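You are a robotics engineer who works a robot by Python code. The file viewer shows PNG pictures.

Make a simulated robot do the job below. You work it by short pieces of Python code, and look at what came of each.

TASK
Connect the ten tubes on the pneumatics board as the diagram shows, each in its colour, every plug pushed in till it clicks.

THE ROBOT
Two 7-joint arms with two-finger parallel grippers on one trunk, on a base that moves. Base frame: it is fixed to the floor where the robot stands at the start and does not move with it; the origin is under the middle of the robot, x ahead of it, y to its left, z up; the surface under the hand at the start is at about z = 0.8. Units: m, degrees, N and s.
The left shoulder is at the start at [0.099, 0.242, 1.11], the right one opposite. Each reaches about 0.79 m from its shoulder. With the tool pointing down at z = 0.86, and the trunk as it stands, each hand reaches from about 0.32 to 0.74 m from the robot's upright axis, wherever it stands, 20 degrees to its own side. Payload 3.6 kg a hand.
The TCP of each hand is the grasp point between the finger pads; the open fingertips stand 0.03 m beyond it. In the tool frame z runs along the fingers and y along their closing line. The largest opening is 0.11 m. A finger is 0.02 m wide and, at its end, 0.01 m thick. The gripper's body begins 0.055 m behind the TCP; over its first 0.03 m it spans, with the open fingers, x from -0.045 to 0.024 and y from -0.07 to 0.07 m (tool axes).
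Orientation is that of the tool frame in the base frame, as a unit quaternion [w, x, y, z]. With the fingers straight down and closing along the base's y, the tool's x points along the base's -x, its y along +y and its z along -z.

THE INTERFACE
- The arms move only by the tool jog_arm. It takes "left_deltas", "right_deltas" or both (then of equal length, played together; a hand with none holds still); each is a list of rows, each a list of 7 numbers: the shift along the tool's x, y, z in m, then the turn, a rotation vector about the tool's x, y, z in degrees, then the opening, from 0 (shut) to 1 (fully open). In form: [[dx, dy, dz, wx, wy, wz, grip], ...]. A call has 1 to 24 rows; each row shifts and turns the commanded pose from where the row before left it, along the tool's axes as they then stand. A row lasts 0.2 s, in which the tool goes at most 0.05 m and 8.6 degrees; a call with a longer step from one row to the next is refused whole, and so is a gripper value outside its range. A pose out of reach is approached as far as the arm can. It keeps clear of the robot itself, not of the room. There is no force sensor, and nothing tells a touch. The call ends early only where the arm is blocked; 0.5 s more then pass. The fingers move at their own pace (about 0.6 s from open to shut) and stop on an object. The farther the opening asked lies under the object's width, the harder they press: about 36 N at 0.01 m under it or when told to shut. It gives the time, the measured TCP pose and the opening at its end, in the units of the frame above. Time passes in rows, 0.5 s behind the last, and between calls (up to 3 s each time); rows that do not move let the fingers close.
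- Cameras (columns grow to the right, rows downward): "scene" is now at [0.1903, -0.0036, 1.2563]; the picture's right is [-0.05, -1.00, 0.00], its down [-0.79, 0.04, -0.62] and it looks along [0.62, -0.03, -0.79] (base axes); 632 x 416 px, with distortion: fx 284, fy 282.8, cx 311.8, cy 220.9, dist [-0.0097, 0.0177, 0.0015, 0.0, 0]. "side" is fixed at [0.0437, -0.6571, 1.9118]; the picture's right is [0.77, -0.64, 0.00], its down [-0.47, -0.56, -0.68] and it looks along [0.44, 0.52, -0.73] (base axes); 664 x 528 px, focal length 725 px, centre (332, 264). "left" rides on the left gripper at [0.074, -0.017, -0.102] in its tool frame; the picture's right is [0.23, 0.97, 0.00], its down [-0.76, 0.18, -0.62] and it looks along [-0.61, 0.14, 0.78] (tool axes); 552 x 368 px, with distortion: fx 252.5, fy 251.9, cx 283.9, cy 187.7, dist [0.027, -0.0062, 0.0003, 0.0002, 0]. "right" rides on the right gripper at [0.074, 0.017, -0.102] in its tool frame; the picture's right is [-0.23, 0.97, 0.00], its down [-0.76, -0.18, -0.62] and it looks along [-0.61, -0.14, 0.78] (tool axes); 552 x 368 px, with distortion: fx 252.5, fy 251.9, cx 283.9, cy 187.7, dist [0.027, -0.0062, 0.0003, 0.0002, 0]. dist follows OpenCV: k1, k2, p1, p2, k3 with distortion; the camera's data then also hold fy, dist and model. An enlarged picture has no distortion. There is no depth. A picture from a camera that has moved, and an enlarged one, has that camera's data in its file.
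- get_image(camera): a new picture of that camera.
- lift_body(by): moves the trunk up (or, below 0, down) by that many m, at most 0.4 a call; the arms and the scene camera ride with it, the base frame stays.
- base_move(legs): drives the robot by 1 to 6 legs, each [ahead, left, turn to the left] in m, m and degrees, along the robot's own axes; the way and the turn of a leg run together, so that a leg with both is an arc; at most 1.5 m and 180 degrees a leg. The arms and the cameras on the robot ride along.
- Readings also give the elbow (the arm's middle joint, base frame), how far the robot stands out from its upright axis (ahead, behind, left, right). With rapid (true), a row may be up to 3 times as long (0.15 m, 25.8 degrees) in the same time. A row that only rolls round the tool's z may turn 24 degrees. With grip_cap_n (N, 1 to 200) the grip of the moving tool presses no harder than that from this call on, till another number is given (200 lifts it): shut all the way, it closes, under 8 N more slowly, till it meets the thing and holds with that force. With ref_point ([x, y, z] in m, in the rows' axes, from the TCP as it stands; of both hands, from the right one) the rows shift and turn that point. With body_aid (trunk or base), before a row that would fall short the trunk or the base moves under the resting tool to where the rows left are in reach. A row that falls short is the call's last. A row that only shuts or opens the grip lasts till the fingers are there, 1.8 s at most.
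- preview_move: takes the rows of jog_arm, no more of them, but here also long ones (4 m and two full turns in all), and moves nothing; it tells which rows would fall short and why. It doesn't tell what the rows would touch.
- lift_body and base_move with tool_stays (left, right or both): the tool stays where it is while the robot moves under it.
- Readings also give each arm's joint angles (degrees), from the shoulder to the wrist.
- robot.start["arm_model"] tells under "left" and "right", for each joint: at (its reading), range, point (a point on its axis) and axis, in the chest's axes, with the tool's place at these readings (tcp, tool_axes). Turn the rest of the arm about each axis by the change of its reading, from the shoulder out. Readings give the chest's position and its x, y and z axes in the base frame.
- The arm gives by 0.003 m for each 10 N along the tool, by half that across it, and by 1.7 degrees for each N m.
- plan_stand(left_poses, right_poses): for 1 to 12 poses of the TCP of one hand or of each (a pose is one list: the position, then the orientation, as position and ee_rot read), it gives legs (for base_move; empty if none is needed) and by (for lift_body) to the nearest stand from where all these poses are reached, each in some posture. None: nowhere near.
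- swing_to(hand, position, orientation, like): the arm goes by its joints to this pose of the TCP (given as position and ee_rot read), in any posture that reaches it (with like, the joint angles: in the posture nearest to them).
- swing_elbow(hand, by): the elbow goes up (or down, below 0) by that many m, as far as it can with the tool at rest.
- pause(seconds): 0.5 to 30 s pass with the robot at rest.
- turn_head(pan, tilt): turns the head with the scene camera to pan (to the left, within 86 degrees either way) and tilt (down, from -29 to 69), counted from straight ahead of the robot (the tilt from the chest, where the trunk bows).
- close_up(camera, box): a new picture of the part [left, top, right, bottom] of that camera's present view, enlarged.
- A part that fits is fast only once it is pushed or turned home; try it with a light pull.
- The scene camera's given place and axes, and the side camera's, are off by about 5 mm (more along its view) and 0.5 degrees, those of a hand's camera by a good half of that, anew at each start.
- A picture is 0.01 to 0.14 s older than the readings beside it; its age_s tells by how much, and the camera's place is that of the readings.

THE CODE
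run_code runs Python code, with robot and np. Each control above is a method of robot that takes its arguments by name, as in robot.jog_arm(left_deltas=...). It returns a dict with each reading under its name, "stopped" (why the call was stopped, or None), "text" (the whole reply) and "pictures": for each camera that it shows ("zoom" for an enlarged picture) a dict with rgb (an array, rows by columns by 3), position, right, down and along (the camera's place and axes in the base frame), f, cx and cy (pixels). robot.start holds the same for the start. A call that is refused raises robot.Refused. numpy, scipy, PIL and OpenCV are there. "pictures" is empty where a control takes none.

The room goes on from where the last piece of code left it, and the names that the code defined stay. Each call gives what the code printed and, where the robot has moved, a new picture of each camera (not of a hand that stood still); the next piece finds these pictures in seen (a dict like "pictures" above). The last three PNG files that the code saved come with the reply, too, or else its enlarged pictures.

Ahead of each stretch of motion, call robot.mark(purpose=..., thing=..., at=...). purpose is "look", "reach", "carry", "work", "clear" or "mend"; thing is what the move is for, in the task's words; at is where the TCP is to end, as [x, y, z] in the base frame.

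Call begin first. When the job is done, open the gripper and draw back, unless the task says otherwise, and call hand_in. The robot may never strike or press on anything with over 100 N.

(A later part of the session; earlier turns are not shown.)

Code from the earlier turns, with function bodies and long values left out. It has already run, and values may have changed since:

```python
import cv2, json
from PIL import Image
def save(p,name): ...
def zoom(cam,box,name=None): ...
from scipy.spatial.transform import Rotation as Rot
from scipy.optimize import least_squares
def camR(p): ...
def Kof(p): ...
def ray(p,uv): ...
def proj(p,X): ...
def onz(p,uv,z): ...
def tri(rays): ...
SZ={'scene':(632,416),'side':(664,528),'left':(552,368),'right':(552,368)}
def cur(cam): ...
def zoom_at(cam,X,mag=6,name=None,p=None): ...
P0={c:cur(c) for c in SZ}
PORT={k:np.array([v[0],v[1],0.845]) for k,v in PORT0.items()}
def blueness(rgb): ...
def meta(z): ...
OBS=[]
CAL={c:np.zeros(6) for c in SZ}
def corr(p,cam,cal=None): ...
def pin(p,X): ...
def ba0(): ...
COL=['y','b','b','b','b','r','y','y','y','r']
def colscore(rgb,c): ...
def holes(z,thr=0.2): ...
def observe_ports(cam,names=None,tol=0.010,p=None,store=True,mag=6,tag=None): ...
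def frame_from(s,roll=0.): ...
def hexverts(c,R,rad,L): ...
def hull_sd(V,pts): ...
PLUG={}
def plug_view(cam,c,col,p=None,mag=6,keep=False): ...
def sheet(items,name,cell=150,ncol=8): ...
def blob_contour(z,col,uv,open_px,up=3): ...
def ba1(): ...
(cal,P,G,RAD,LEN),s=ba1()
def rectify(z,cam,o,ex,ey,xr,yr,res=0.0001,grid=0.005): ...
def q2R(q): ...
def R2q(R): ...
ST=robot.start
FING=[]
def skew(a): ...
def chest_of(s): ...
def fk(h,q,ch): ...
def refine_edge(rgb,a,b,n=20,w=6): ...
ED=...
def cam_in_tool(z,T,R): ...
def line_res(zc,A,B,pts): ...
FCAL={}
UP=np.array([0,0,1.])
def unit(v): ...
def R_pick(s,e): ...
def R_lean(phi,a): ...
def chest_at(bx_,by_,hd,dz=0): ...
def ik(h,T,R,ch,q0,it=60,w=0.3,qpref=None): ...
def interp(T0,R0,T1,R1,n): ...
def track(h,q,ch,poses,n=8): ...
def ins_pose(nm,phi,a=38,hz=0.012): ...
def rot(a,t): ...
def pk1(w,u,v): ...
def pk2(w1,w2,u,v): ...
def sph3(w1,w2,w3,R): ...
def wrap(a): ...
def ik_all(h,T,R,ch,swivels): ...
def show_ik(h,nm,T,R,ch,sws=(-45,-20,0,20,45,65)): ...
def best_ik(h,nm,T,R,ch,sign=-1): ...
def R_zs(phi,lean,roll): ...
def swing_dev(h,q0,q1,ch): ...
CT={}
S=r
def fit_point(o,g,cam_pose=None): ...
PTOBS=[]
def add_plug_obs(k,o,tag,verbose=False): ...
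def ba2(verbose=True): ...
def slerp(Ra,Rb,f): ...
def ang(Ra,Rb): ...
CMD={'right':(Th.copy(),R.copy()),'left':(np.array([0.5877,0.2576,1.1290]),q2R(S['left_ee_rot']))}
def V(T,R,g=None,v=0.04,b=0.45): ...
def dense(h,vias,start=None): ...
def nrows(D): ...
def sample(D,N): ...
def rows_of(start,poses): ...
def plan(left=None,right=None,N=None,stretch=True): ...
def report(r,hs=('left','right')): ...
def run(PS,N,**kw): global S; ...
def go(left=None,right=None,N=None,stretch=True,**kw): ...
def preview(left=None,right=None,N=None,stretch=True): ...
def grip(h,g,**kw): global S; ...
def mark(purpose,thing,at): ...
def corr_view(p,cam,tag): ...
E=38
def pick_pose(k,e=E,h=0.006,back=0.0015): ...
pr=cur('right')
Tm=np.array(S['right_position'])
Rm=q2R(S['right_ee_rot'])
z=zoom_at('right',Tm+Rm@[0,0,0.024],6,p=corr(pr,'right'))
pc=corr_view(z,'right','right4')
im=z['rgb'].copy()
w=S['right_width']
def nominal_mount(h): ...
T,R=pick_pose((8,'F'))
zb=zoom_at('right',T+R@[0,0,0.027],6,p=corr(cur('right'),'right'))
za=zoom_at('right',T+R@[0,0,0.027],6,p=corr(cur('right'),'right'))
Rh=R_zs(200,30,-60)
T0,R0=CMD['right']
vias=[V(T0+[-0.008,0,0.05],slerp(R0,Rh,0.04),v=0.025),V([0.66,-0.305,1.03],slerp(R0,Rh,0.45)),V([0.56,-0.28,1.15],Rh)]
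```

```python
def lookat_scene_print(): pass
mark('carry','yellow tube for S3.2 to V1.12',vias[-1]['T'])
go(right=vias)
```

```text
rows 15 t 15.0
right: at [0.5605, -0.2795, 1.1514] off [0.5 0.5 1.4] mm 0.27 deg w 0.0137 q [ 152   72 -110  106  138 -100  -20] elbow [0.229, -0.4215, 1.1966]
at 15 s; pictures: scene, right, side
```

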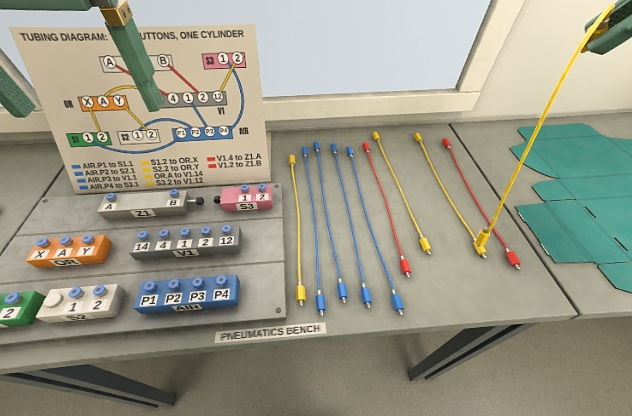

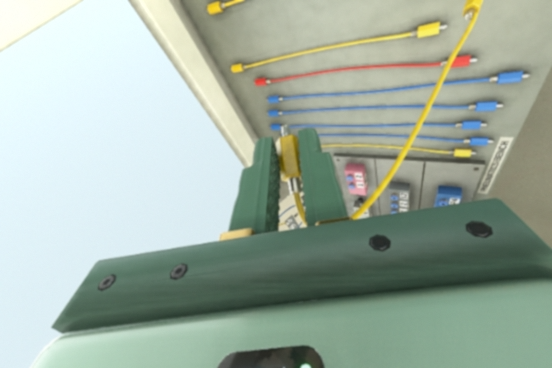

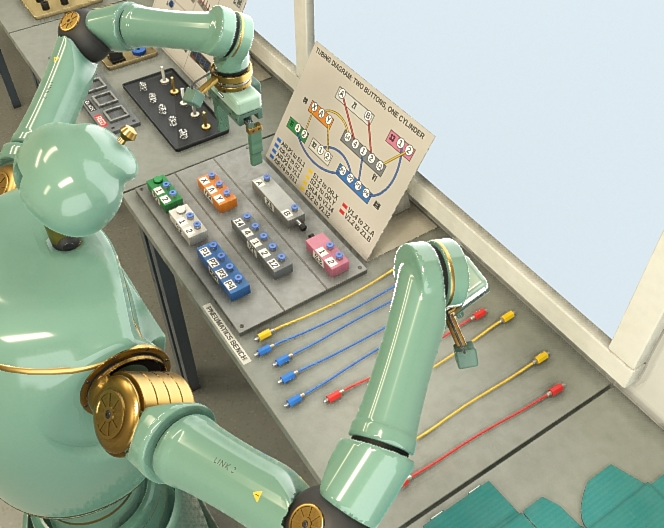

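```python
def handcam(h,p):
    """camera of hand h placed by the commanded tool pose"""
    T,R=CMD[h]; q=dict(p); q['position']=T+R@CT[h][0]; q['right'],q['down'],q['along']=(R@CT[h][1]).T; return q
def best(cam,p): return handcam(cam,p) if cam in CT else corr(p,cam)
ps=cur('scene'); pr=cur('right'); print(robot.get_image(camera='scene')['text'][:200])
X,e=tri([ray(best('scene',ps),(483,238)),ray(best('right',pr),(471,8))]); print(X,e)
T,R=CMD['right']; print('held',T+R@[-0.0044,0,0.0275])
zoom_at('scene',X,6,'a.png',p=best('scene',ps))
zoom('scene',[527,0,632,69],'b.png')
zoom('right',[230,110,420,236],'c.png')
```

```text
taken
[ 0.4888 -0.2178  0.8837] [0.0018545537456241001, 0.0018545537456240958]
held [ 0.5734 -0.2711  1.1273]
at 18 s; pictures: a.png, b.png, c.png
```

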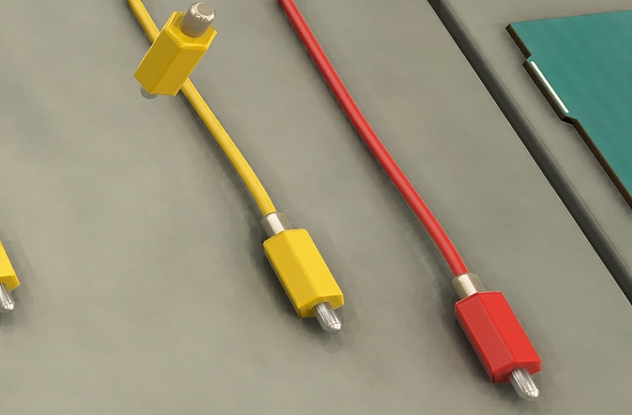

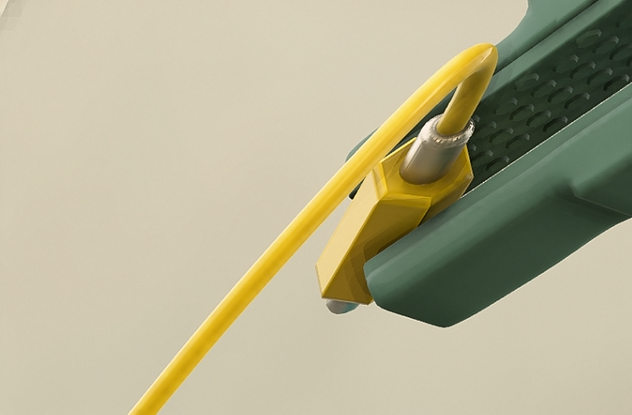

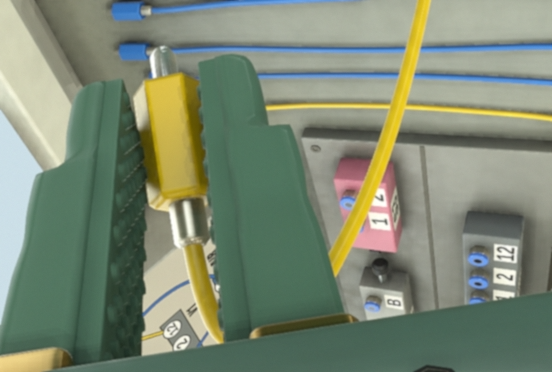

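```python
ps=cur('scene'); pr=cur('right')
Image.fromarray(np.vstack([ps['rgb'][:,:552],pr['rgb']])).save('a.png')
z=zoom('scene',[420,180,525,249],'b.png')
```

```text
at 22 s; pictures: a.png, b.png
```

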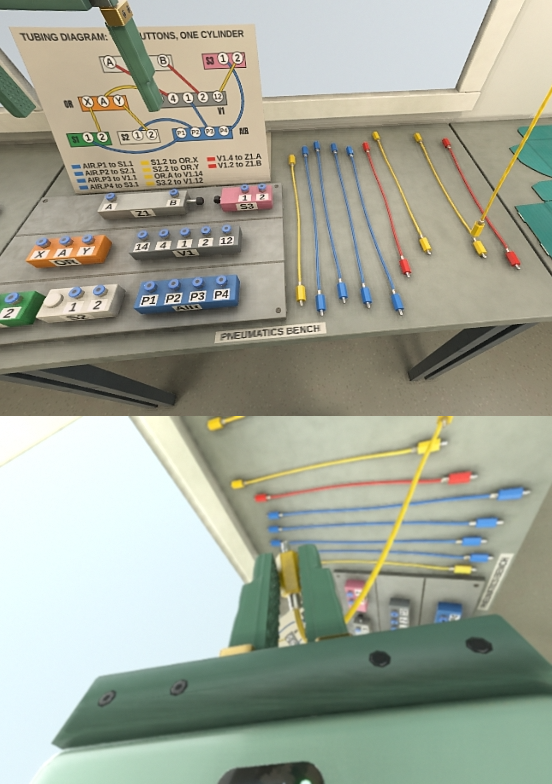

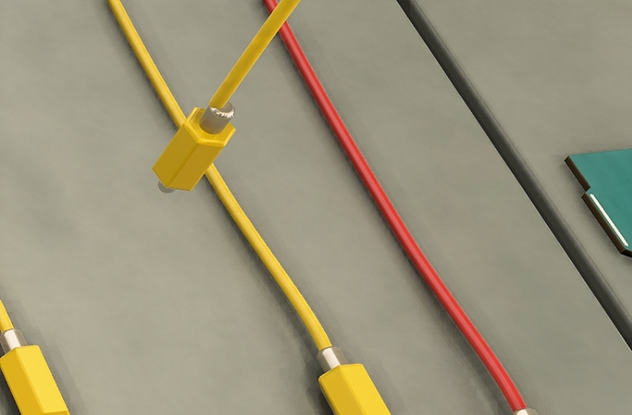

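```python
def hang_uv(cam,X,col,p=None):
    p=p or cur(cam); z=zoom_at(cam,X,4,p=best(cam,p)); zc=best(cam,z); d=(X-zc['position'])@zc['along']
    con=blob_contour(z,col,pin(zc,X)[0],0.009*z['f']/d); return z,zc,con
HS=[]
def hs():
    z,zc,con=hang_uv('scene',np.array([0.51,-0.225,0.88]),'y'); X=onz(zc,con.mean(0),0.88); HS.append(X); print(X); save(z,'a.png')
hs()
```

```text
[ 0.4736 -0.2057  0.88  ]
at 25 s; pictures: a.png
```

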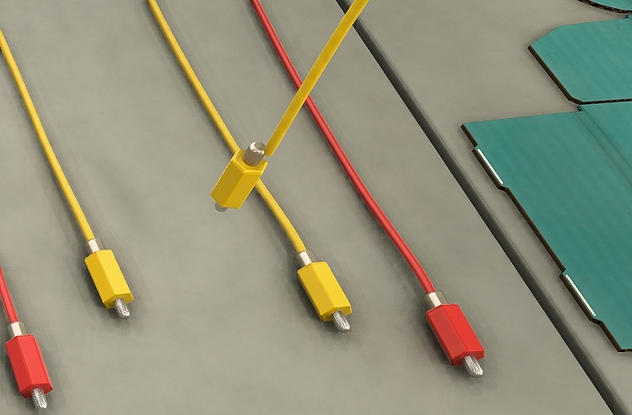

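```python
hs()
```

```text
[ 0.4736 -0.2056  0.88  ]
at 26 s; pictures: a.png
```

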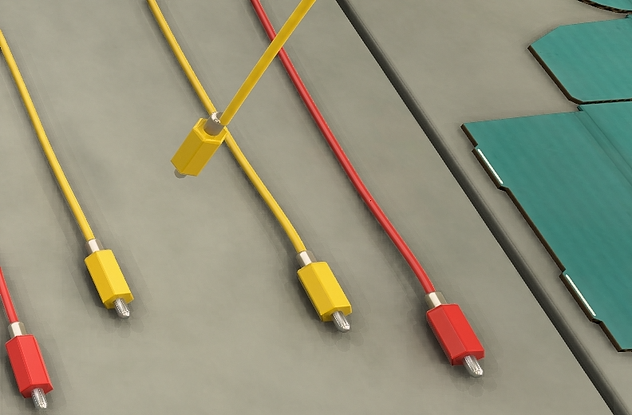

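```python
hs()
```

```text
[ 0.4736 -0.2056  0.88  ]
at 27 s; pictures: a.png
```

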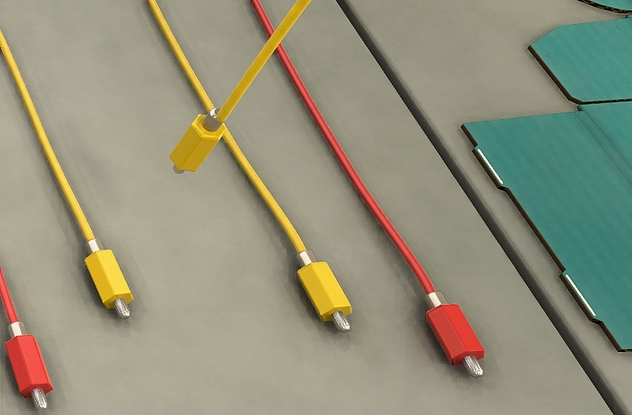

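```python
ps=cur('scene'); pr=cur('right')
zs=zoom('scene',[420,180,525,249]); zr=zoom('right',[400,0,492,61])
Image.fromarray(np.hstack([zs['rgb'][:368],zr['rgb'][:368]])).save('a.png')
ch=chest_of(S)
for pos in [(0.51,-0.22),(0.48,-0.17),(0.55,-0.10),(0.55,0.0)]:
    for ph in(90,105,120,135):
        R=R_lean(ph,38); best_ik('left',f'{pos} {ph}',np.array([*pos,0.821])-R@[0,0,0.022],R,ch)
```

```text
left (0.51, -0.22) 90 sw -40..10 best -20 margin 3 [ 80 -20 -87  62  85 -60  13]
left (0.51, -0.22) 105 sw -40..10 best -20 margin 3 [ 79 -20 -89  68  70 -64  40]
left (0.51, -0.22) 120 none
left (0.51, -0.22) 135 none
left (0.48, -0.17) 90 sw -60..40 best -20 margin 14 [ 79  -9 -88  83  78 -64  26]
left (0.48, -0.17) 105 sw -60..40 best -20 margin 12 [ 78 -11 -90  87  65 -71  52]
left (0.48, -0.17) 120 sw -60..20 best -20 margin 9 [ 77 -14 -92  88  59 -81  76]
left (0.48, -0.17) 135 sw -60..10 best -30 margin 4 [ 70 -19 -88  86  54 -97  92]
left (0.55, -0.1) 90 sw -60..60 best -10 margin 27 [ 85   4 -91  86  88 -57  14]
left (0.55, -0.1) 105 sw -60..60 best -10 margin 26 [ 85   3 -93  92  72 -61  43]
left (0.55, -0.1) 120 sw -60..60 best -20 margin 24 [ 78   1 -87  95  62 -77  65]
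left (0.55, -0.1) 135 sw -60..50 best -20 margin 19 [ 78  -4 -89  95  58 -89  87]
left (0.55, 0.0) 90 sw -60..60 best -30 margin 40 [ 67  19 -70 104  86 -77  12]
left (0.55, 0.0) 105 sw -60..60 best -50 margin 34 [ 51  13 -56 110  71 -94  29]
left (0.55, 0.0) 120 sw -60..60 best -50 margin 31 [ 50  11 -60 113  60 -98  49]
left (0.55, 0.0) 135 sw -60..70 best -50 margin 30 [  51    9  -65  114   53 -107   70]
at 30 s; pictures: a.png
```

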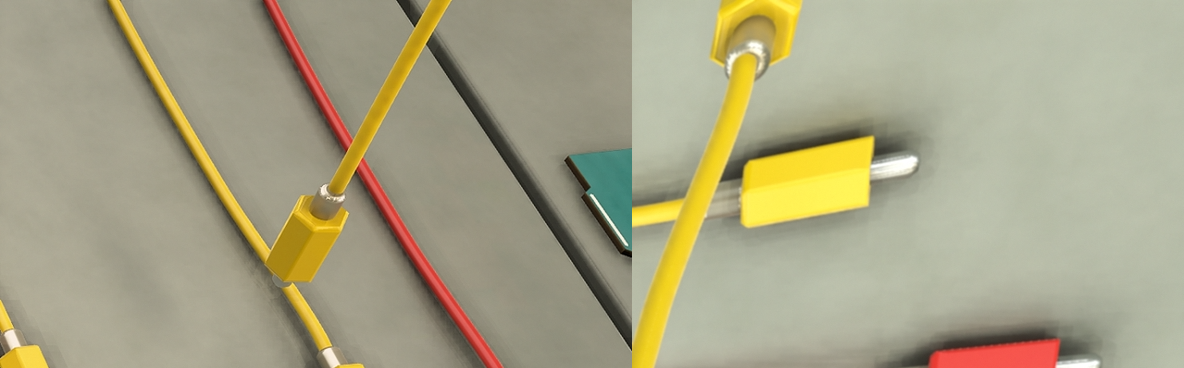

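```python
X,e=tri([ray(best('scene',zs),(331,193)),ray(best('right',zr),(117,62))]); print('ferrule end',X,e,'tip z',X[2]-0.043)
spot=np.array([0.465,-0.165,0.8]); eq=np.array([0.508,-0.222,X[2]-0.043])
T0,R0=CMD['right']; T1=T0+(spot-eq)-UP*0.004
RL=R_lean(100,38); TL=spot+UP*0.021-RL@[0,0,0.022]
TLh=TL-RL[:,2]*0.07+UP*0.03
T0l,R0l=CMD['left']; print(ang(R0l,RL))
lv=[V([0.55,0.10,1.07],slerp(R0l,RL,0.55)),V(TLh,RL,g=0.04/0.11)]
rv=[V(T1+UP*0.025,R0,v=0.012),V(T1,R0,v=0.008)]
preview(left=lv,right=rv); print(T1,TLh)
```

```text
ferrule end [ 0.5345 -0.231   0.888 ] [0.00044493712753822413, 0.00044493712753802665] tip z 0.8450242664043961
82.20498233405588
rows 14 every row is in reach
[ 0.517 -0.223  1.101] [ 0.4552 -0.1092  0.9235]
at 32 s; pictures: scene, side
```

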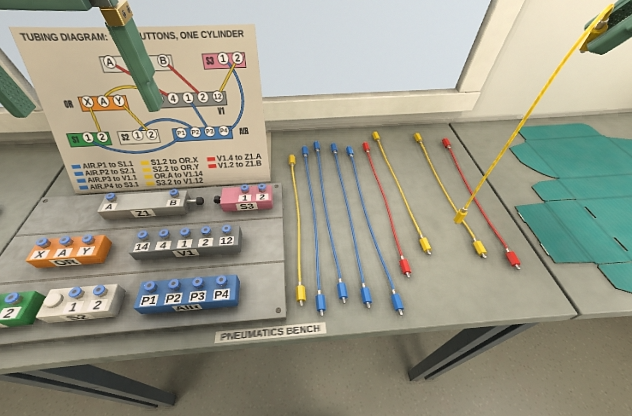

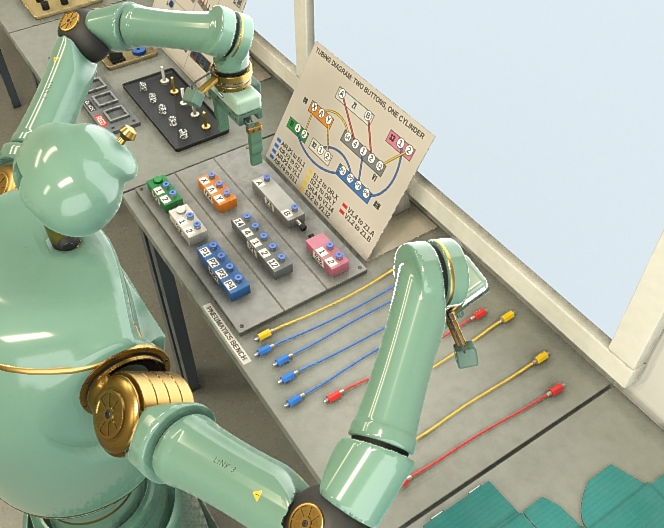

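```python
print('ages before',zs['age_s'],zr['age_s'])
zs=zoom('scene',[420,180,525,249]); zr=zoom('right',[400,0,492,61]); print(zs['age_s'],zr['age_s'])
zs2=zoom('scene',[420,180,525,249]); zr2=zoom('right',[400,0,492,61]); print(zs2['age_s'],zr2['age_s'])
Image.fromarray(np.vstack([np.hstack([zs['rgb'][:368],zr['rgb'][:368]]),np.hstack([zs2['rgb'][:368],zr2['rgb'][:368]])])).save('a.png')
```

```text
ages before 0.033 0.018
0.023 0.021
0.023 0.021
at 32 s; pictures: a.png
```

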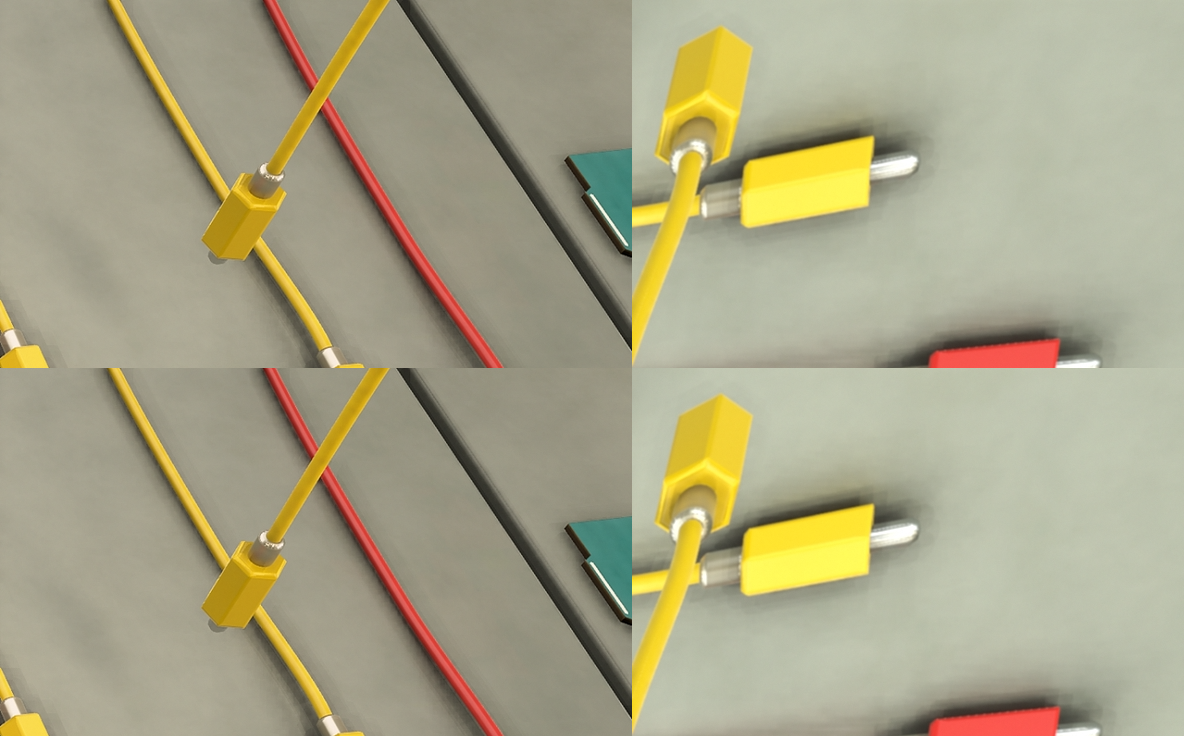

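```python
def fit_free(views,c0,s0=(0,0,-1.),verbose=True):
    """views: list of (camera, contour); fits centre, axis and roll of the hex body"""
    bestr=None
    s0=unit(s0); a=unit(np.cross(s0,[0.3,0.9,0.1])); R0=np.array([s0,a,np.cross(s0,a)]).T
    for roll in(0,20,40):
        Rr=R0@Rot.from_euler('x',roll,degrees=True).as_matrix()
        def res(x,k=1):
            Vv=hexverts(c0+x[:3],Rr@Rot.from_rotvec(x[3:]).as_matrix(),RAD,LEN)
            return np.concatenate([hull_sd(pin(zc,Vv),con) for zc,con in views])
        s=least_squares(res,np.zeros(6),x_scale=[.001]*3+[.05]*3,loss='soft_l1',f_scale=2)
        s=least_squares(res,s.x,x_scale=[.001]*3+[.05]*3,loss='cauchy',f_scale=0.8)
        if bestr is None or s.cost<bestr[0].cost: bestr=(s,Rr)
    s,Rr=bestr; R=Rr@Rot.from_rotvec(s.x[3:]).as_matrix(); c=c0+s.x[:3]
    if verbose: print('centre',c,'axis',R[:,0],'tilt',round(np.degrees(np.arccos(-R[2,0])),1),'inliers',round(float(np.mean(np.abs(s.fun)<1.5)),2))
    return c,R
X,e=tri([ray(best('scene',zs),(271,173)),ray(best('right',zr),(58,158))]); print(X,e)
c0=X-UP*0.022; views=[]
for cam,z in(('scene',zs),('right',zr)):
    zc=best(cam,z); views.append((zc,blob_contour(z,'y',pin(zc,c0)[0],0.009*z['f']/((c0-zc['position'])@zc['along']))))
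c,Rp=fit_free(views,c0)
sheet([(z['rgb'],v[1],pin(v[0],hexverts(c,Rp,RAD,LEN)),'') for z,v in zip((zs,zr),views)],'a.png',cell=300,ncol=2)
```

```text
[ 0.5446 -0.2181  0.8884] [0.00021699847854278508, 0.000216998478542831]
centre [ 0.5447 -0.2182  0.8687] axis [ 0.0152 -0.0569 -0.9983] tilt 3.4 inliers 0.92
at 32 s; pictures: a.png
```

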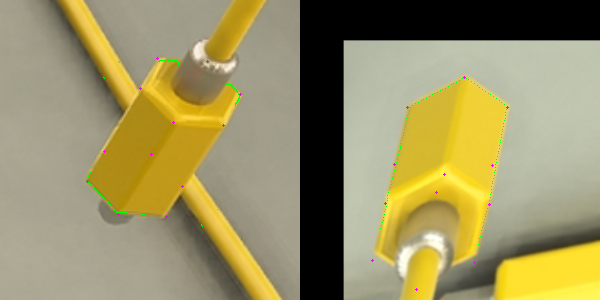

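```python
eq=np.array([0.538,-0.224,0.8477])
T0,R0=CMD['right']; T1=T0+(spot-eq)-UP*0.004
rv=[V(T1+UP*0.022,R0,v=0.012),V(T1,R0,v=0.008)]
r=preview(left=lv,right=rv)
if 'every row is in reach' in r['text']:
    mark('reach','free plug of the yellow tube',TL)
    go(left=lv,right=rv)
```

```text
rows 14 every row is in reach
rows 14 t 34.9
left: at [0.4562, -0.1082, 0.9238] off [1.  1.  0.3] mm 0.07 deg w 0.0394 q [ 87  -3 -84 105  79 -80  57] elbow [0.5141, 0.2814, 1.0267]
right: at [0.4873, -0.2203, 1.0976] off [ 0.3  0.7 -0.7] mm 0.33 deg w 0.0137 q [ 150   82 -106  131  134  -98   -4] elbow [0.1979, -0.4345, 1.1595]
at 35 s; pictures: scene, right, left, side
```

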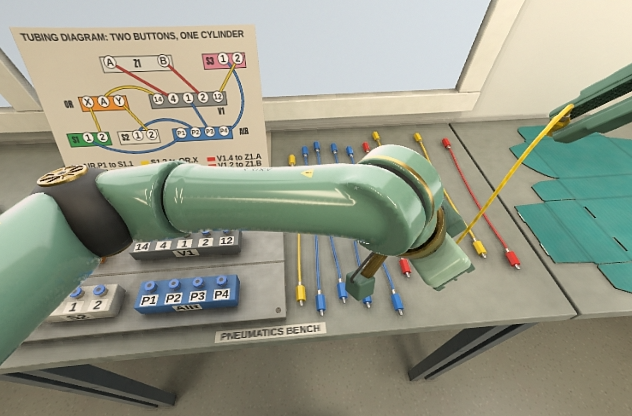

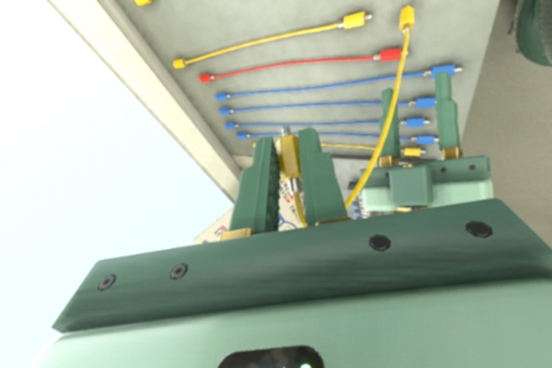

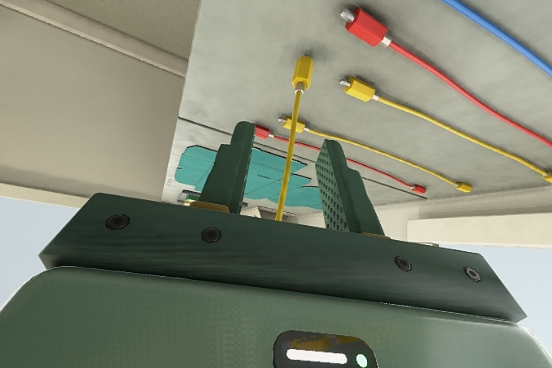

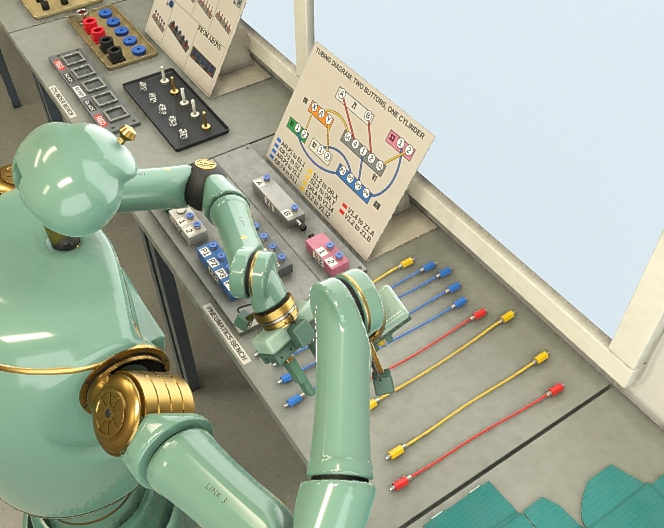

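```python
def free_views(c0,col,cams,mag=6):
    views=[];zz=[]
    for cam in cams:
        p=cur(cam); pc=best(cam,p); W,H=SZ[cam]
        if (c0-pc['position'])@pc['along']<0.03: continue
        uv=proj(pc,c0)
        if not(0<uv[0]<W and 0<uv[1]<H): continue
        z=zoom_at(cam,c0,mag,p=pc); zc=best(cam,z)
        con=blob_contour(z,col,pin(zc,c0)[0],0.009*z['f']/((c0-zc['position'])@zc['along']))
        if con is not None and len(con)>15: views.append((zc,con)); zz.append(z)
    return views,zz
def wire(c,R):
    """line segments of a plug: body, stem, ferrule"""
    Vv=hexverts(c,R,RAD,LEN); seg=[]
    for i in range(6): seg+=[(Vv[i],Vv[(i+1)%6]),(Vv[6+i],Vv[6+(i+1)%6]),(Vv[i],Vv[6+i])]
    seg+=[(c+R[:,0]*0.012,c+R[:,0]*0.021),(c-R[:,0]*0.012,c-R[:,0]*0.022)]
    return seg
def overlay(z,zc,c=None,R=None,con=None,extra=(),scale=1):
    im=cv2.resize(np.ascontiguousarray(z['rgb']),None,fx=scale,fy=scale,interpolation=cv2.INTER_CUBIC)
    f=lambda X:tuple(np.round((pin(zc,X)[0]*scale-0.5)*16).astype(int).tolist())
    if con is not None:
        for q in con: cv2.circle(im,(int(q[0]*scale),int(q[1]*scale)),1,(0,255,0),-1)
    if c is not None:
        for a,b in wire(c,R): cv2.line(im,f(a),f(b),(255,0,255),1,cv2.LINE_AA,4)
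    for a,b in extra: cv2.line(im,f(a),f(b),(0,255,255),1,cv2.LINE_AA,4)
    return im
def hcat(ims,name):
    H=max(i.shape[0] for i in ims); Image.fromarray(np.hstack([np.pad(i,((0,H-i.shape[0]),(0,0),(0,0))) for i in ims])).save(name)
pl=cur('left'); pr=cur('right')
c0,e=tri([ray(best('left',pl),(303,70)),ray(best('right',pr),(407,17))]); print(c0,e)
views,zz=free_views(c0,'y',['left','right'])
c,Rp=fit_free(views,c0); print('tip',c+Rp[:,0]*0.021,'corner azimuth',np.degrees(np.arctan2(Rp[1,1],Rp[0,1]))%60)
hcat([overlay(z,v[0],c,Rp,v[1]) for z,v in zip(zz,views)],'a.png')
```

```text
[ 0.4741 -0.1604  0.8139] [0.00262296297533344, 0.0026229629753333284]
centre [ 0.4734 -0.1645  0.8146] axis [-0.0783  0.3156 -0.9456] tilt 19.0 inliers 0.39
tip [ 0.4717 -0.1579  0.7948] corner azimuth 14.404048614841365
at 35 s; pictures: a.png
```

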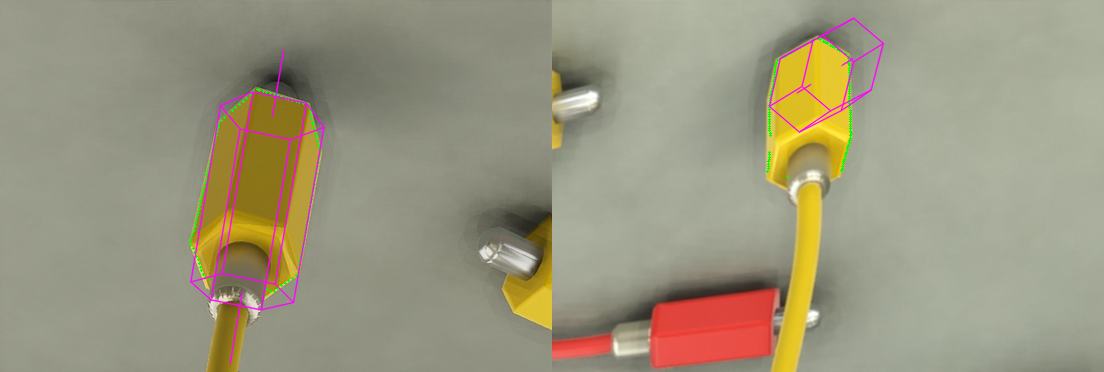

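```python
GONE={8}
USED=set()
def localize(cam,p=None,plugs=None,ports=None,sp=0.0015,sr=0.25,verbose=True,maxn=8):
    p=p or cur(cam); pc=best(cam,p); W,H=SZ[cam]; obs=[]
    def vis(X):
        if (X-pc['position'])@pc['along']<0.04: return False
        u=proj(pc,X); return 5<u[0]<W-5 and 5<u[1]<(H-5 if cam not in CT else 235)
    keys=[k for k in PLUG if k[0] not in GONE] if plugs is None else plugs
    keys=sorted([k for k in keys if vis(PLUG[k]['c'])],key=lambda k:np.linalg.norm(PLUG[k]['c']-pc['position']))
    n=0
    for k in keys:
        if n>=maxn: break
        g=PLUG[k]; z=zoom_at(cam,g['c'],6,p=pc); zc=best(cam,z); d=(g['c']-zc['position'])@zc['along']; u=pin(zc,g['c'])[0]
        con=blob_contour(z,COL[k[0]],u,0.009*z['f']/d)
        if con is None or len(con)<20 or np.linalg.norm(con.mean(0)-u)*d/z['f']>0.012: continue
        uv,sc,an,inl=fit_point(dict(con=con),g,zc)
        if inl>0.8 and abs(sc-1)<0.04 and abs(an)<2.5: obs.append((k,g['c'],meta(zc),uv,0.7)); n+=1
    names=[k for k in (PORT if ports is None else ports) if k not in USED and vis(PORT[k])]
    zs=[]
    for nm in sorted(names,key=lambda k:np.linalg.norm(PORT[k]-pc['position']))[:12]:
        X=PORT[nm]; z=None
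        for zz,hh in zs:
            u=pin(best(cam,zz),X)[0]; mg=0.011*zz['f']/((X-pc['position'])@pc['along'])
            if mg<u[0]<W-mg and mg*.7<u[1]<H-mg*.7: z,hl=zz,hh
        if z is None: z=zoom_at(cam,X,6,p=pc); hl=holes(z); zs.append((z,hl))
        zc=best(cam,z); u=pin(zc,X)[0]; D=X-zc['position']; d=D@zc['along']
        for h_ in hl:
            e=np.hypot(h_[0]-u[0],h_[1]-u[1])*d/z['f']; r=np.sqrt(h_[4]/np.pi*d**3/z['f']**2/abs(D[2]))
            if e<0.009 and 0.0034<r<0.0049: obs.append((nm,X,meta(zc),np.array(h_[:2])+0.5,0.4))
    def res(x):
        r=[(pin(corr(zc,cam,{cam:x}),X)[0]-uv)/sg for _,X,zc,uv,sg in obs]
        return np.concatenate(r+[x[:3]/sp,x[3:]/np.radians(sr)])
    s=least_squares(res,np.zeros(6),x_scale=0.001,loss='soft_l1')
    q=corr(pc,cam,{cam:s.x}); out=dict(d=s.x,cam=q,n=len(obs),obs=obs)
    if cam in CT:
        Rw=camR(q)@CT[cam][1].T; Tw=q['position']-Rw@CT[cam][0]; out['T'],out['R']=Tw,Rw
        if verbose: print(cam,'seen',[o[0] for o in obs],'rms',round(float(np.std(s.fun[:-6])) if obs else 0,2),'\n   true-cmd mm',np.round((Tw-CMD[cam][0])*1000,1),'deg',np.round(np.degrees(Rot.from_matrix(Rw@CMD[cam][1].T).as_rotvec()),2))
    elif verbose: print(cam,'seen',[o[0] for o in obs],np.round(s.x[:3]*1000,1),np.round(np.degrees(s.x[3:]),2))
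    LOC[cam]=out; return out
LOC={}
localize('left'); localize('right')
def loc(cam,z): return corr(best(cam,z),cam,{cam:LOC[cam]['d']})
for h in CT:
    p=cur(h); pc=corr(p,h); q=LOC[h]['cam']; print(h,'picture pose - localized',(pc['position']-q['position'])*1000,ang(camR(pc),camR(q)))
views=[(loc(cam,z),v[1]) for cam,z,v in zip(('left','right'),zz,views)]
c0,e=tri([ray(v[0],v[1].mean(0)) for v in views]); print(c0,e)
c,Rp=fit_free(views,c0); print('tip',c+Rp[:,0]*0.021,'corner azimuth',np.degrees(np.arctan2(Rp[1,1],Rp[0,1]))%60)
hcat([overlay(z,v[0],c,Rp,v[1]) for z,v in zip(zz,views)],'a.png')
```

```text
left seen [(5, 'N'), (6, 'N'), (7, 'N'), (7, 'F'), (9, 'F')] rms 0.27 
   true-cmd mm [ 3.4 -2.2  1.7] deg [0.02 0.01 0.25]
right seen [(6, 'N'), (3, 'N'), (2, 'N'), (1, 'N'), (0, 'N'), (5, 'F'), (4, 'F'), (6, 'F'), 'V1.2'] rms 0.58 
   true-cmd mm [-0.7 -0.6  0.3] deg [ 0.28  0.29 -0.05]
left picture pose - localized [-1.3775  2.2031 -1.1228] 0.19176819561612982
right picture pose - localized [1.2335 0.3916 0.1704] 0.11411367043719003
[ 0.4744 -0.1611  0.8174] [0.0007547995265394124, 0.0007547995265393197]
centre [ 0.4743 -0.1592  0.8212] axis [ 0.1081 -0.2001 -0.9738] tilt 13.1 inliers 0.81
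tip [ 0.4765 -0.1634  0.8007] corner azimuth 11.748615024704549
at 35 s; pictures: a.png
```

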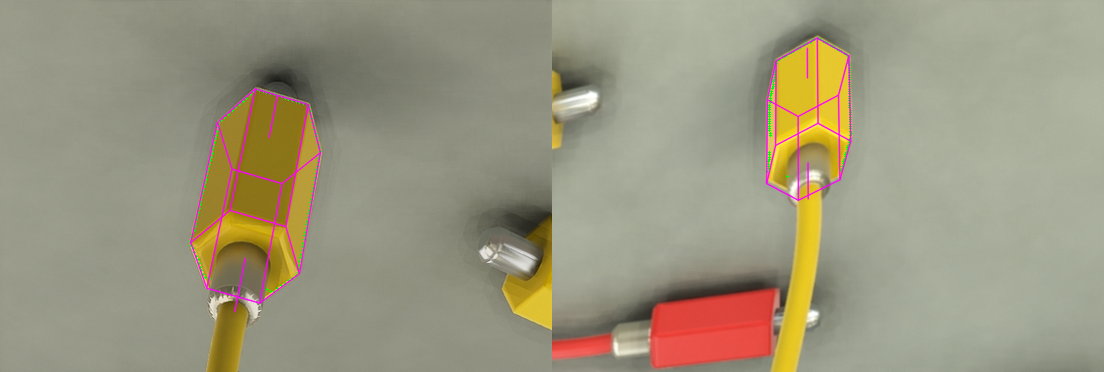

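```python
def add_view(cam,tag):
    p=cur(cam)
    for k,X,zc,uv,sg in LOC[cam]['obs']:
        pp=dict(zc); 
        for kk in('position','right','down','along'): pp[kk]=p[kk]
        (OBS if isinstance(k,str) else PTOBS).append(dict(cam=cam,name=k,uv=uv-0.5,p=pp,tag=tag))
add_view('left','left5'); add_view('right','right5'); VIEW=ba2()
for h in CT:
    p_,R_=nominal_mount(h); print(h,'by bundle',p_+R_@CAL[h][:3])
def toolcam(h,z,ct=None):
    q=dict(z); pos,Rm=ct or CT[h]; q['position']=pos; q['right'],q['down'],q['along']=Rm.T; return q
for h in('left','right'):
    p_,R_=nominal_mount(h)
    def res(x):
        r=[]; ct=(p_+R_@x[:3],R_@Rot.from_rotvec(x[3:6]).as_matrix())
        for (hh,sg,z,T,R,w),e in zip(FING,ED):
            if hh!=h: continue
            zc=toolcam(h,z,ct); y=sg*(0.055+x[6])
            r.append(line_res(zc,[-.01,y,.03],[.01,y,.03],e['tip_p'])/2.0)
            r.append(line_res(zc,[-.01,y,.03],[-.01,y,0],e['mx_p'])/2.0)
        r+=[(x[:3]-CAL[h][:3])/0.001,(x[3:6]-CAL[h][3:])/np.radians(0.06),(x[6:]-0.0007)/0.0002]
        return np.concatenate(r)
    s=least_squares(res,np.r_[CAL[h],0.0007],x_scale=0.001,loss='soft_l1'); x=s.x
    new=(p_+R_@x[:3],R_@Rot.from_rotvec(x[3:6]).as_matrix()); print(h,'with fingers',new[0],np.degrees(x[3:6]),x[6],np.abs(s.fun[:-7]).mean()*2,'old',CT[h][0]); FCAL[h]=new
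def finger_lines(w,T=np.zeros(3),R=np.eye(3)):
    seg=[]
    for sg in(1,-1):
        y=sg*(w/2+0.0007); P=T+np.array([[-.01,y,0],[-.01,y,.03],[.01,y,.03],[.01,y,0]])@R.T; seg+=list(zip(P[:-1],P[1:]))
    return seg
ims=[]
pl=cur('left')
for sg in(1,-1):
    z=zoom_at('left',np.array([0,sg*0.02,0.022]),6,p=toolcam('left',pl)); ims.append(overlay(z,toolcam('left',z,FCAL['left']),extra=finger_lines(S['left_width'])))
hcat(ims,'a.png')
```

```text
scene [0.8383 0.5017 5.9391] [0.2006 0.3245 0.4229]
side [-0.6363 -0.411  -0.8807] [-0.0844 -0.0609 -0.032 ]
left [-2.0395  0.7918 -1.4471] [ 0.0421 -0.0082 -0.0099]
right [-2.8218 -0.007   1.4628] [ 0.0864  0.0969 -0.0681]
left0 [-0.0501 -0.8778 -0.7689] [-0.006  -0.0189  0.0533]
left2 [-0.386   0.3194  0.1492] [ 0.0436 -0.0228 -0.0062]
left5 [0.0968 0.5668 0.3228] [-0.0279  0.0502 -0.0425]
right0 [ 0.0444  0.0873 -0.0743] [ 0.0035 -0.0605  0.0136]
right2 [ 0.2597  0.2487 -0.4572] [ 0.023  -0.0148  0.0452]
right3 [-0.2858  0.6942  1.9616] [0.0083 0.0387 0.0277]
right4 [-1.0069 -1.1382  0.4543] [-0.0002  0.0104 -0.0454]
right5 [ 0.286  -0.2019 -0.7723] [-0.0281  0.0244 -0.0666]
scene0 [ 0.074  -0.0861 -0.4098] [-0.0117  0.0079 -0.0075]
scene1 [ 0.0732 -0.1978  0.3718] [-0.004   0.0169 -0.0107]
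scene2 [-0.0875  0.1774  0.0783] [ 0.0118 -0.0121  0.0138]
scene3 [-0.0022  0.1418  0.0477] [ 0.0092 -0.0054  0.0127]
rms ports 0.09049755229870847 plugs 0.34808014720721836 z 0.8499554030954324 0.8049220180393593
left by bundle [ 0.0738 -0.0191 -0.1036]
right by bundle [ 0.0738  0.014  -0.1009]
left with fingers [ 0.0724 -0.0187 -0.1044] [ 0.0274 -0.006   0.0569] 0.0007177378295616645 0.36058440194189345 old [ 0.075  -0.0203 -0.1042]
right with fingers [ 0.073   0.014  -0.1017] [0.0967 0.0834 0.002 ] 0.0006692741117728918 0.7562054613641578 old [ 0.0738  0.0137 -0.1016]
at 35 s; pictures: a.png
```

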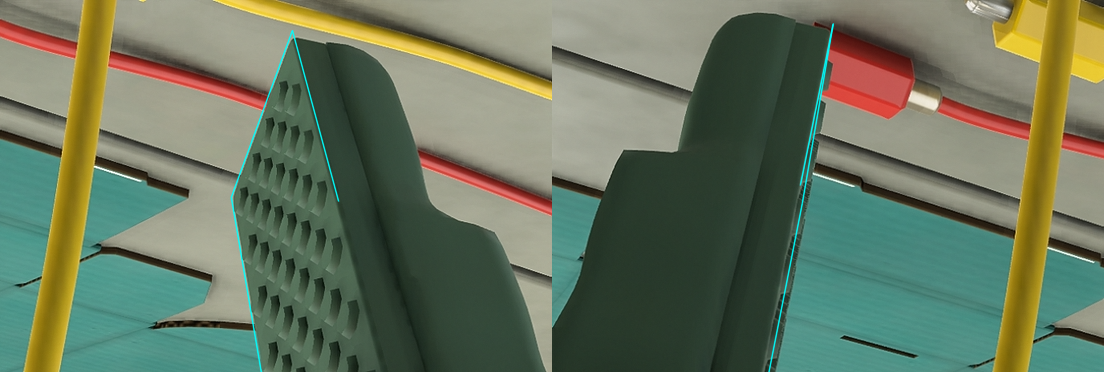

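```python
CT.update(FCAL)
def adopt(h):
    """take the localized pose as my belief of the commanded pose"""
    L=LOC[h]; CMD[h]=(L['T'].copy(),L['R'].copy()); L['d']=np.zeros(6)
for h in('left','right'): localize(h); adopt(h)
views=[(best(cam,z),v[1]) for cam,z,v in zip(('left','right'),zz,views)]
c,Rp=fit_free(views,c,Rp[:,0])
def R_catch(s,phi,a):
    l=np.array([np.cos(np.radians(phi)),np.sin(np.radians(phi)),0]); l=unit(l-s*(l@s)); a=np.radians(a)
    z=np.cos(a)*s-np.sin(a)*l; x=np.sin(a)*s+np.cos(a)*l; return np.array([x,np.cross(z,x),z]).T
GL=np.array([-0.001,0,0.0235])
RL=R_catch(Rp[:,0],100,36); TL=c-RL@GL
lv=[V(TL-RL[:,2]*0.03+UP*0.008,RL,g=0.03/0.11,v=0.03),V(TL,RL,v=0.012)]
r=preview(left=lv); print(TL,RL[:,2]); best_ik('left','catch',TL,RL,chest_of(S))
if 'every row is in reach' in r['text']:
    mark('reach','free plug of the yellow tube',TL); go(left=lv)
    z=zoom_at('left',c,4,p=best('left',cur('left'))); hcat([overlay(z,best('left',z),c,Rp,extra=finger_lines(S['left_width'],*CMD['left']))],'a.png')
```

```text
left seen [(5, 'N'), (6, 'N'), (7, 'N'), (7, 'F'), (9, 'F')] rms 0.26 
   true-cmd mm [ 1.8  0.1 -1. ] deg [0.09 0.07 0.21]
right seen [(6, 'N'), (3, 'N'), (2, 'N'), (1, 'N'), (0, 'N'), (5, 'F'), (4, 'F'), (6, 'F'), 'V1.2'] rms 0.49 
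   true-cmd mm [-0.  -1.2 -0.6] deg [ 0.22  0.22 -0.05]
centre [ 0.4748 -0.1589  0.8199] axis [ 0.108  -0.1922 -0.9754] tilt 12.7 inliers 0.85
rows 6 every row is in reach
[ 0.4705 -0.1412  0.8348] [ 0.1782 -0.7233 -0.6672]
left catch    sw -60..40 best -20 margin 20 [ 75  -3 -93  96  50 -60  49]
rows 6 t 36.6
left: at [0.4691, -0.1405, 0.8371] off [-1.4  0.7  2.3] mm 0.21 deg w 0.0309 q [ 72  -3 -90  97  51 -62  47] elbow [0.4823, 0.2804, 0.9534]
at 37 s; pictures: scene, left, side, a.png
```

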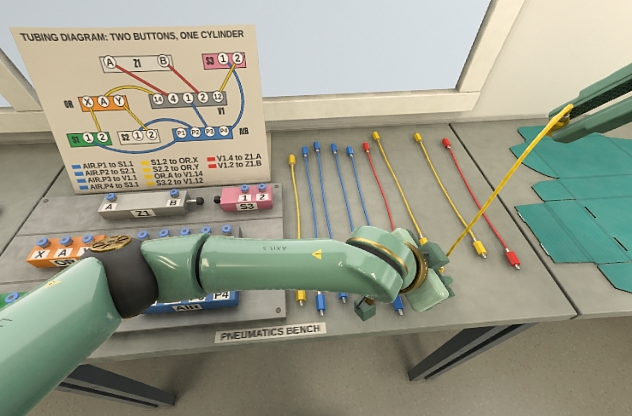

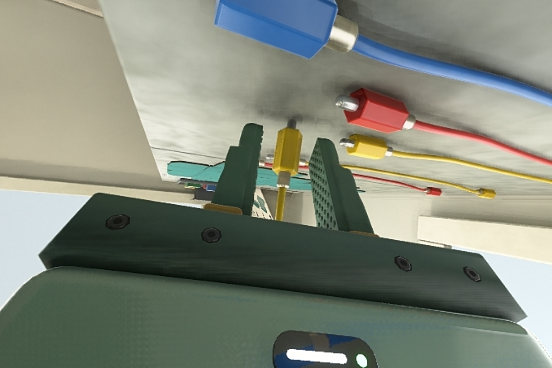

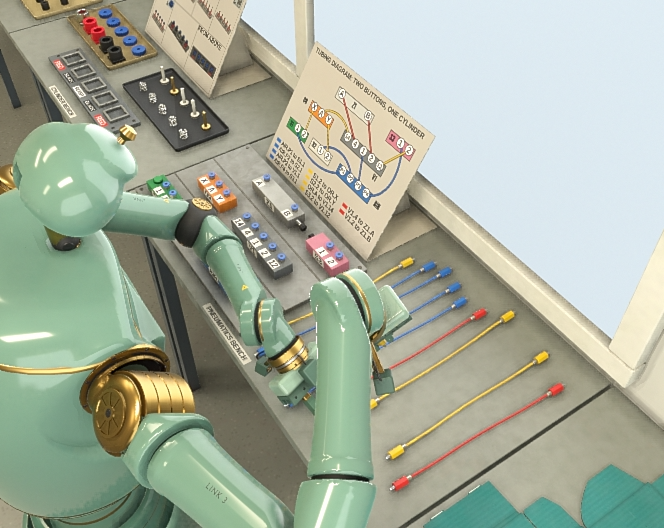

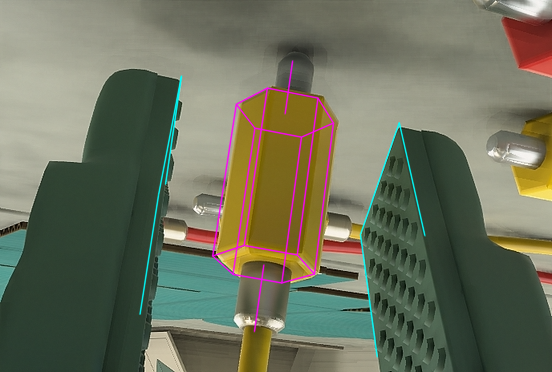

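```python
grip('left',0.0)
pl=cur('left'); pr=cur('right')
GH={'left':(GL.copy(),RL.T@Rp)}
Rr=R_pick([1,0,0],E); GH['right']=(np.array([-0.0044,0,0.0275]),Rr.T@frame_from([1,0,0]))
ims=[]; ZH={}
for h,p in(('left',pl),('right',pr)):
    z=zoom_at(h,GH[h][0],5,p=toolcam(h,p)); ZH[h]=z
    ims.append(np.vstack([cv2.resize(z['rgb'],None,fx=1.3,fy=1.3,interpolation=cv2.INTER_CUBIC),overlay(z,toolcam(h,z),*GH[h],extra=finger_lines(S[h+'_width']),scale=1.3)]))
hcat(ims,'a.png')
```

```text
grip None 37.1
left: at [0.4691, -0.1417, 0.8368] off [-1.4 -0.5  2. ] mm 0.14 deg w 0.0136 q [ 72  -3 -90  97  51 -62  47] elbow [0.4823, 0.2804, 0.9534]
at 37 s; pictures: scene, left, side, a.png
```

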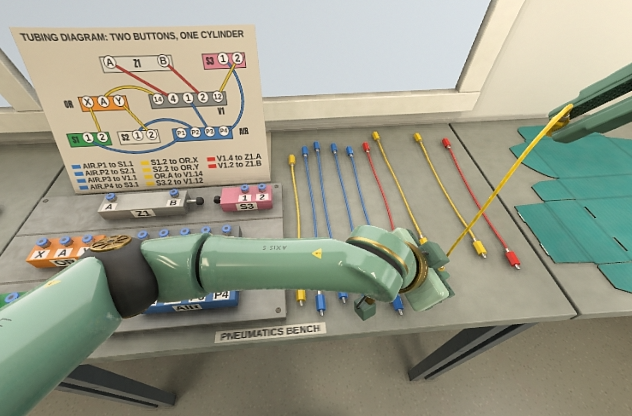

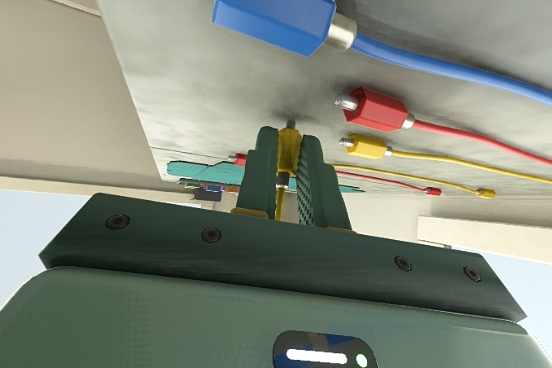

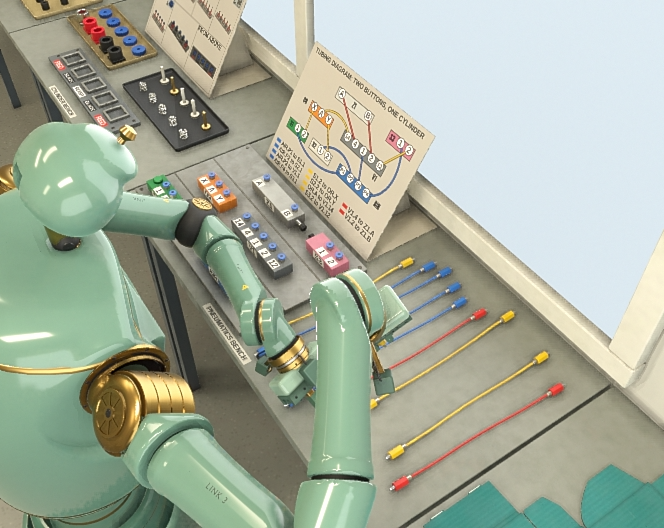

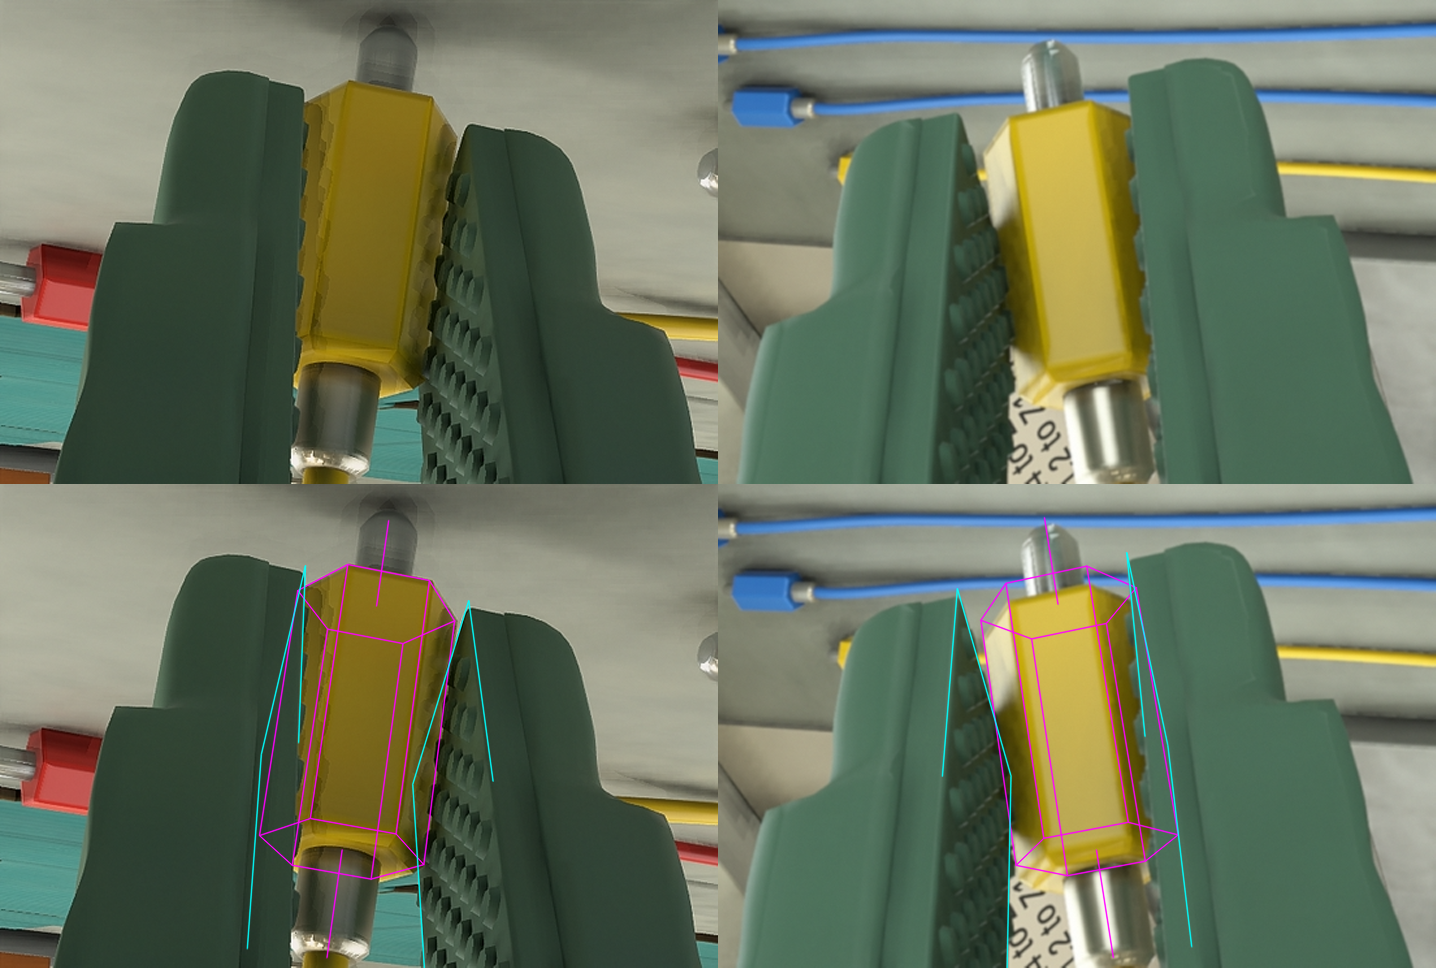

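```python
ims=[]
for h in('left','right'):
    z=zoom_at(h,GH[h][0],4,p=toolcam(h,cur(h))); ZH[h]=z; zc=toolcam(h,z); c_,R_=GH[h]
    vd=unit(c_-zc['position']); ey=unit(np.cross(vd,R_[:,0]))
    ims.append(rectify(zc,None,c_,R_[:,0],ey,(-0.027,0.027),(-0.010,0.010),res=0.00005,grid=0.002))
Image.fromarray(np.vstack(ims)).save('a.png')
T,R=CMD['right']; cw=T+R@GH['right'][0]
z=zoom_at('scene',cw,6,p=best('scene',cur('scene')))
hcat([overlay(z,best('scene',z),cw,R@GH['right'][1],extra=finger_lines(0.0137,T,R),scale=1.6)],'b.png')
```

```text
at 37 s; pictures: a.png, b.png
```

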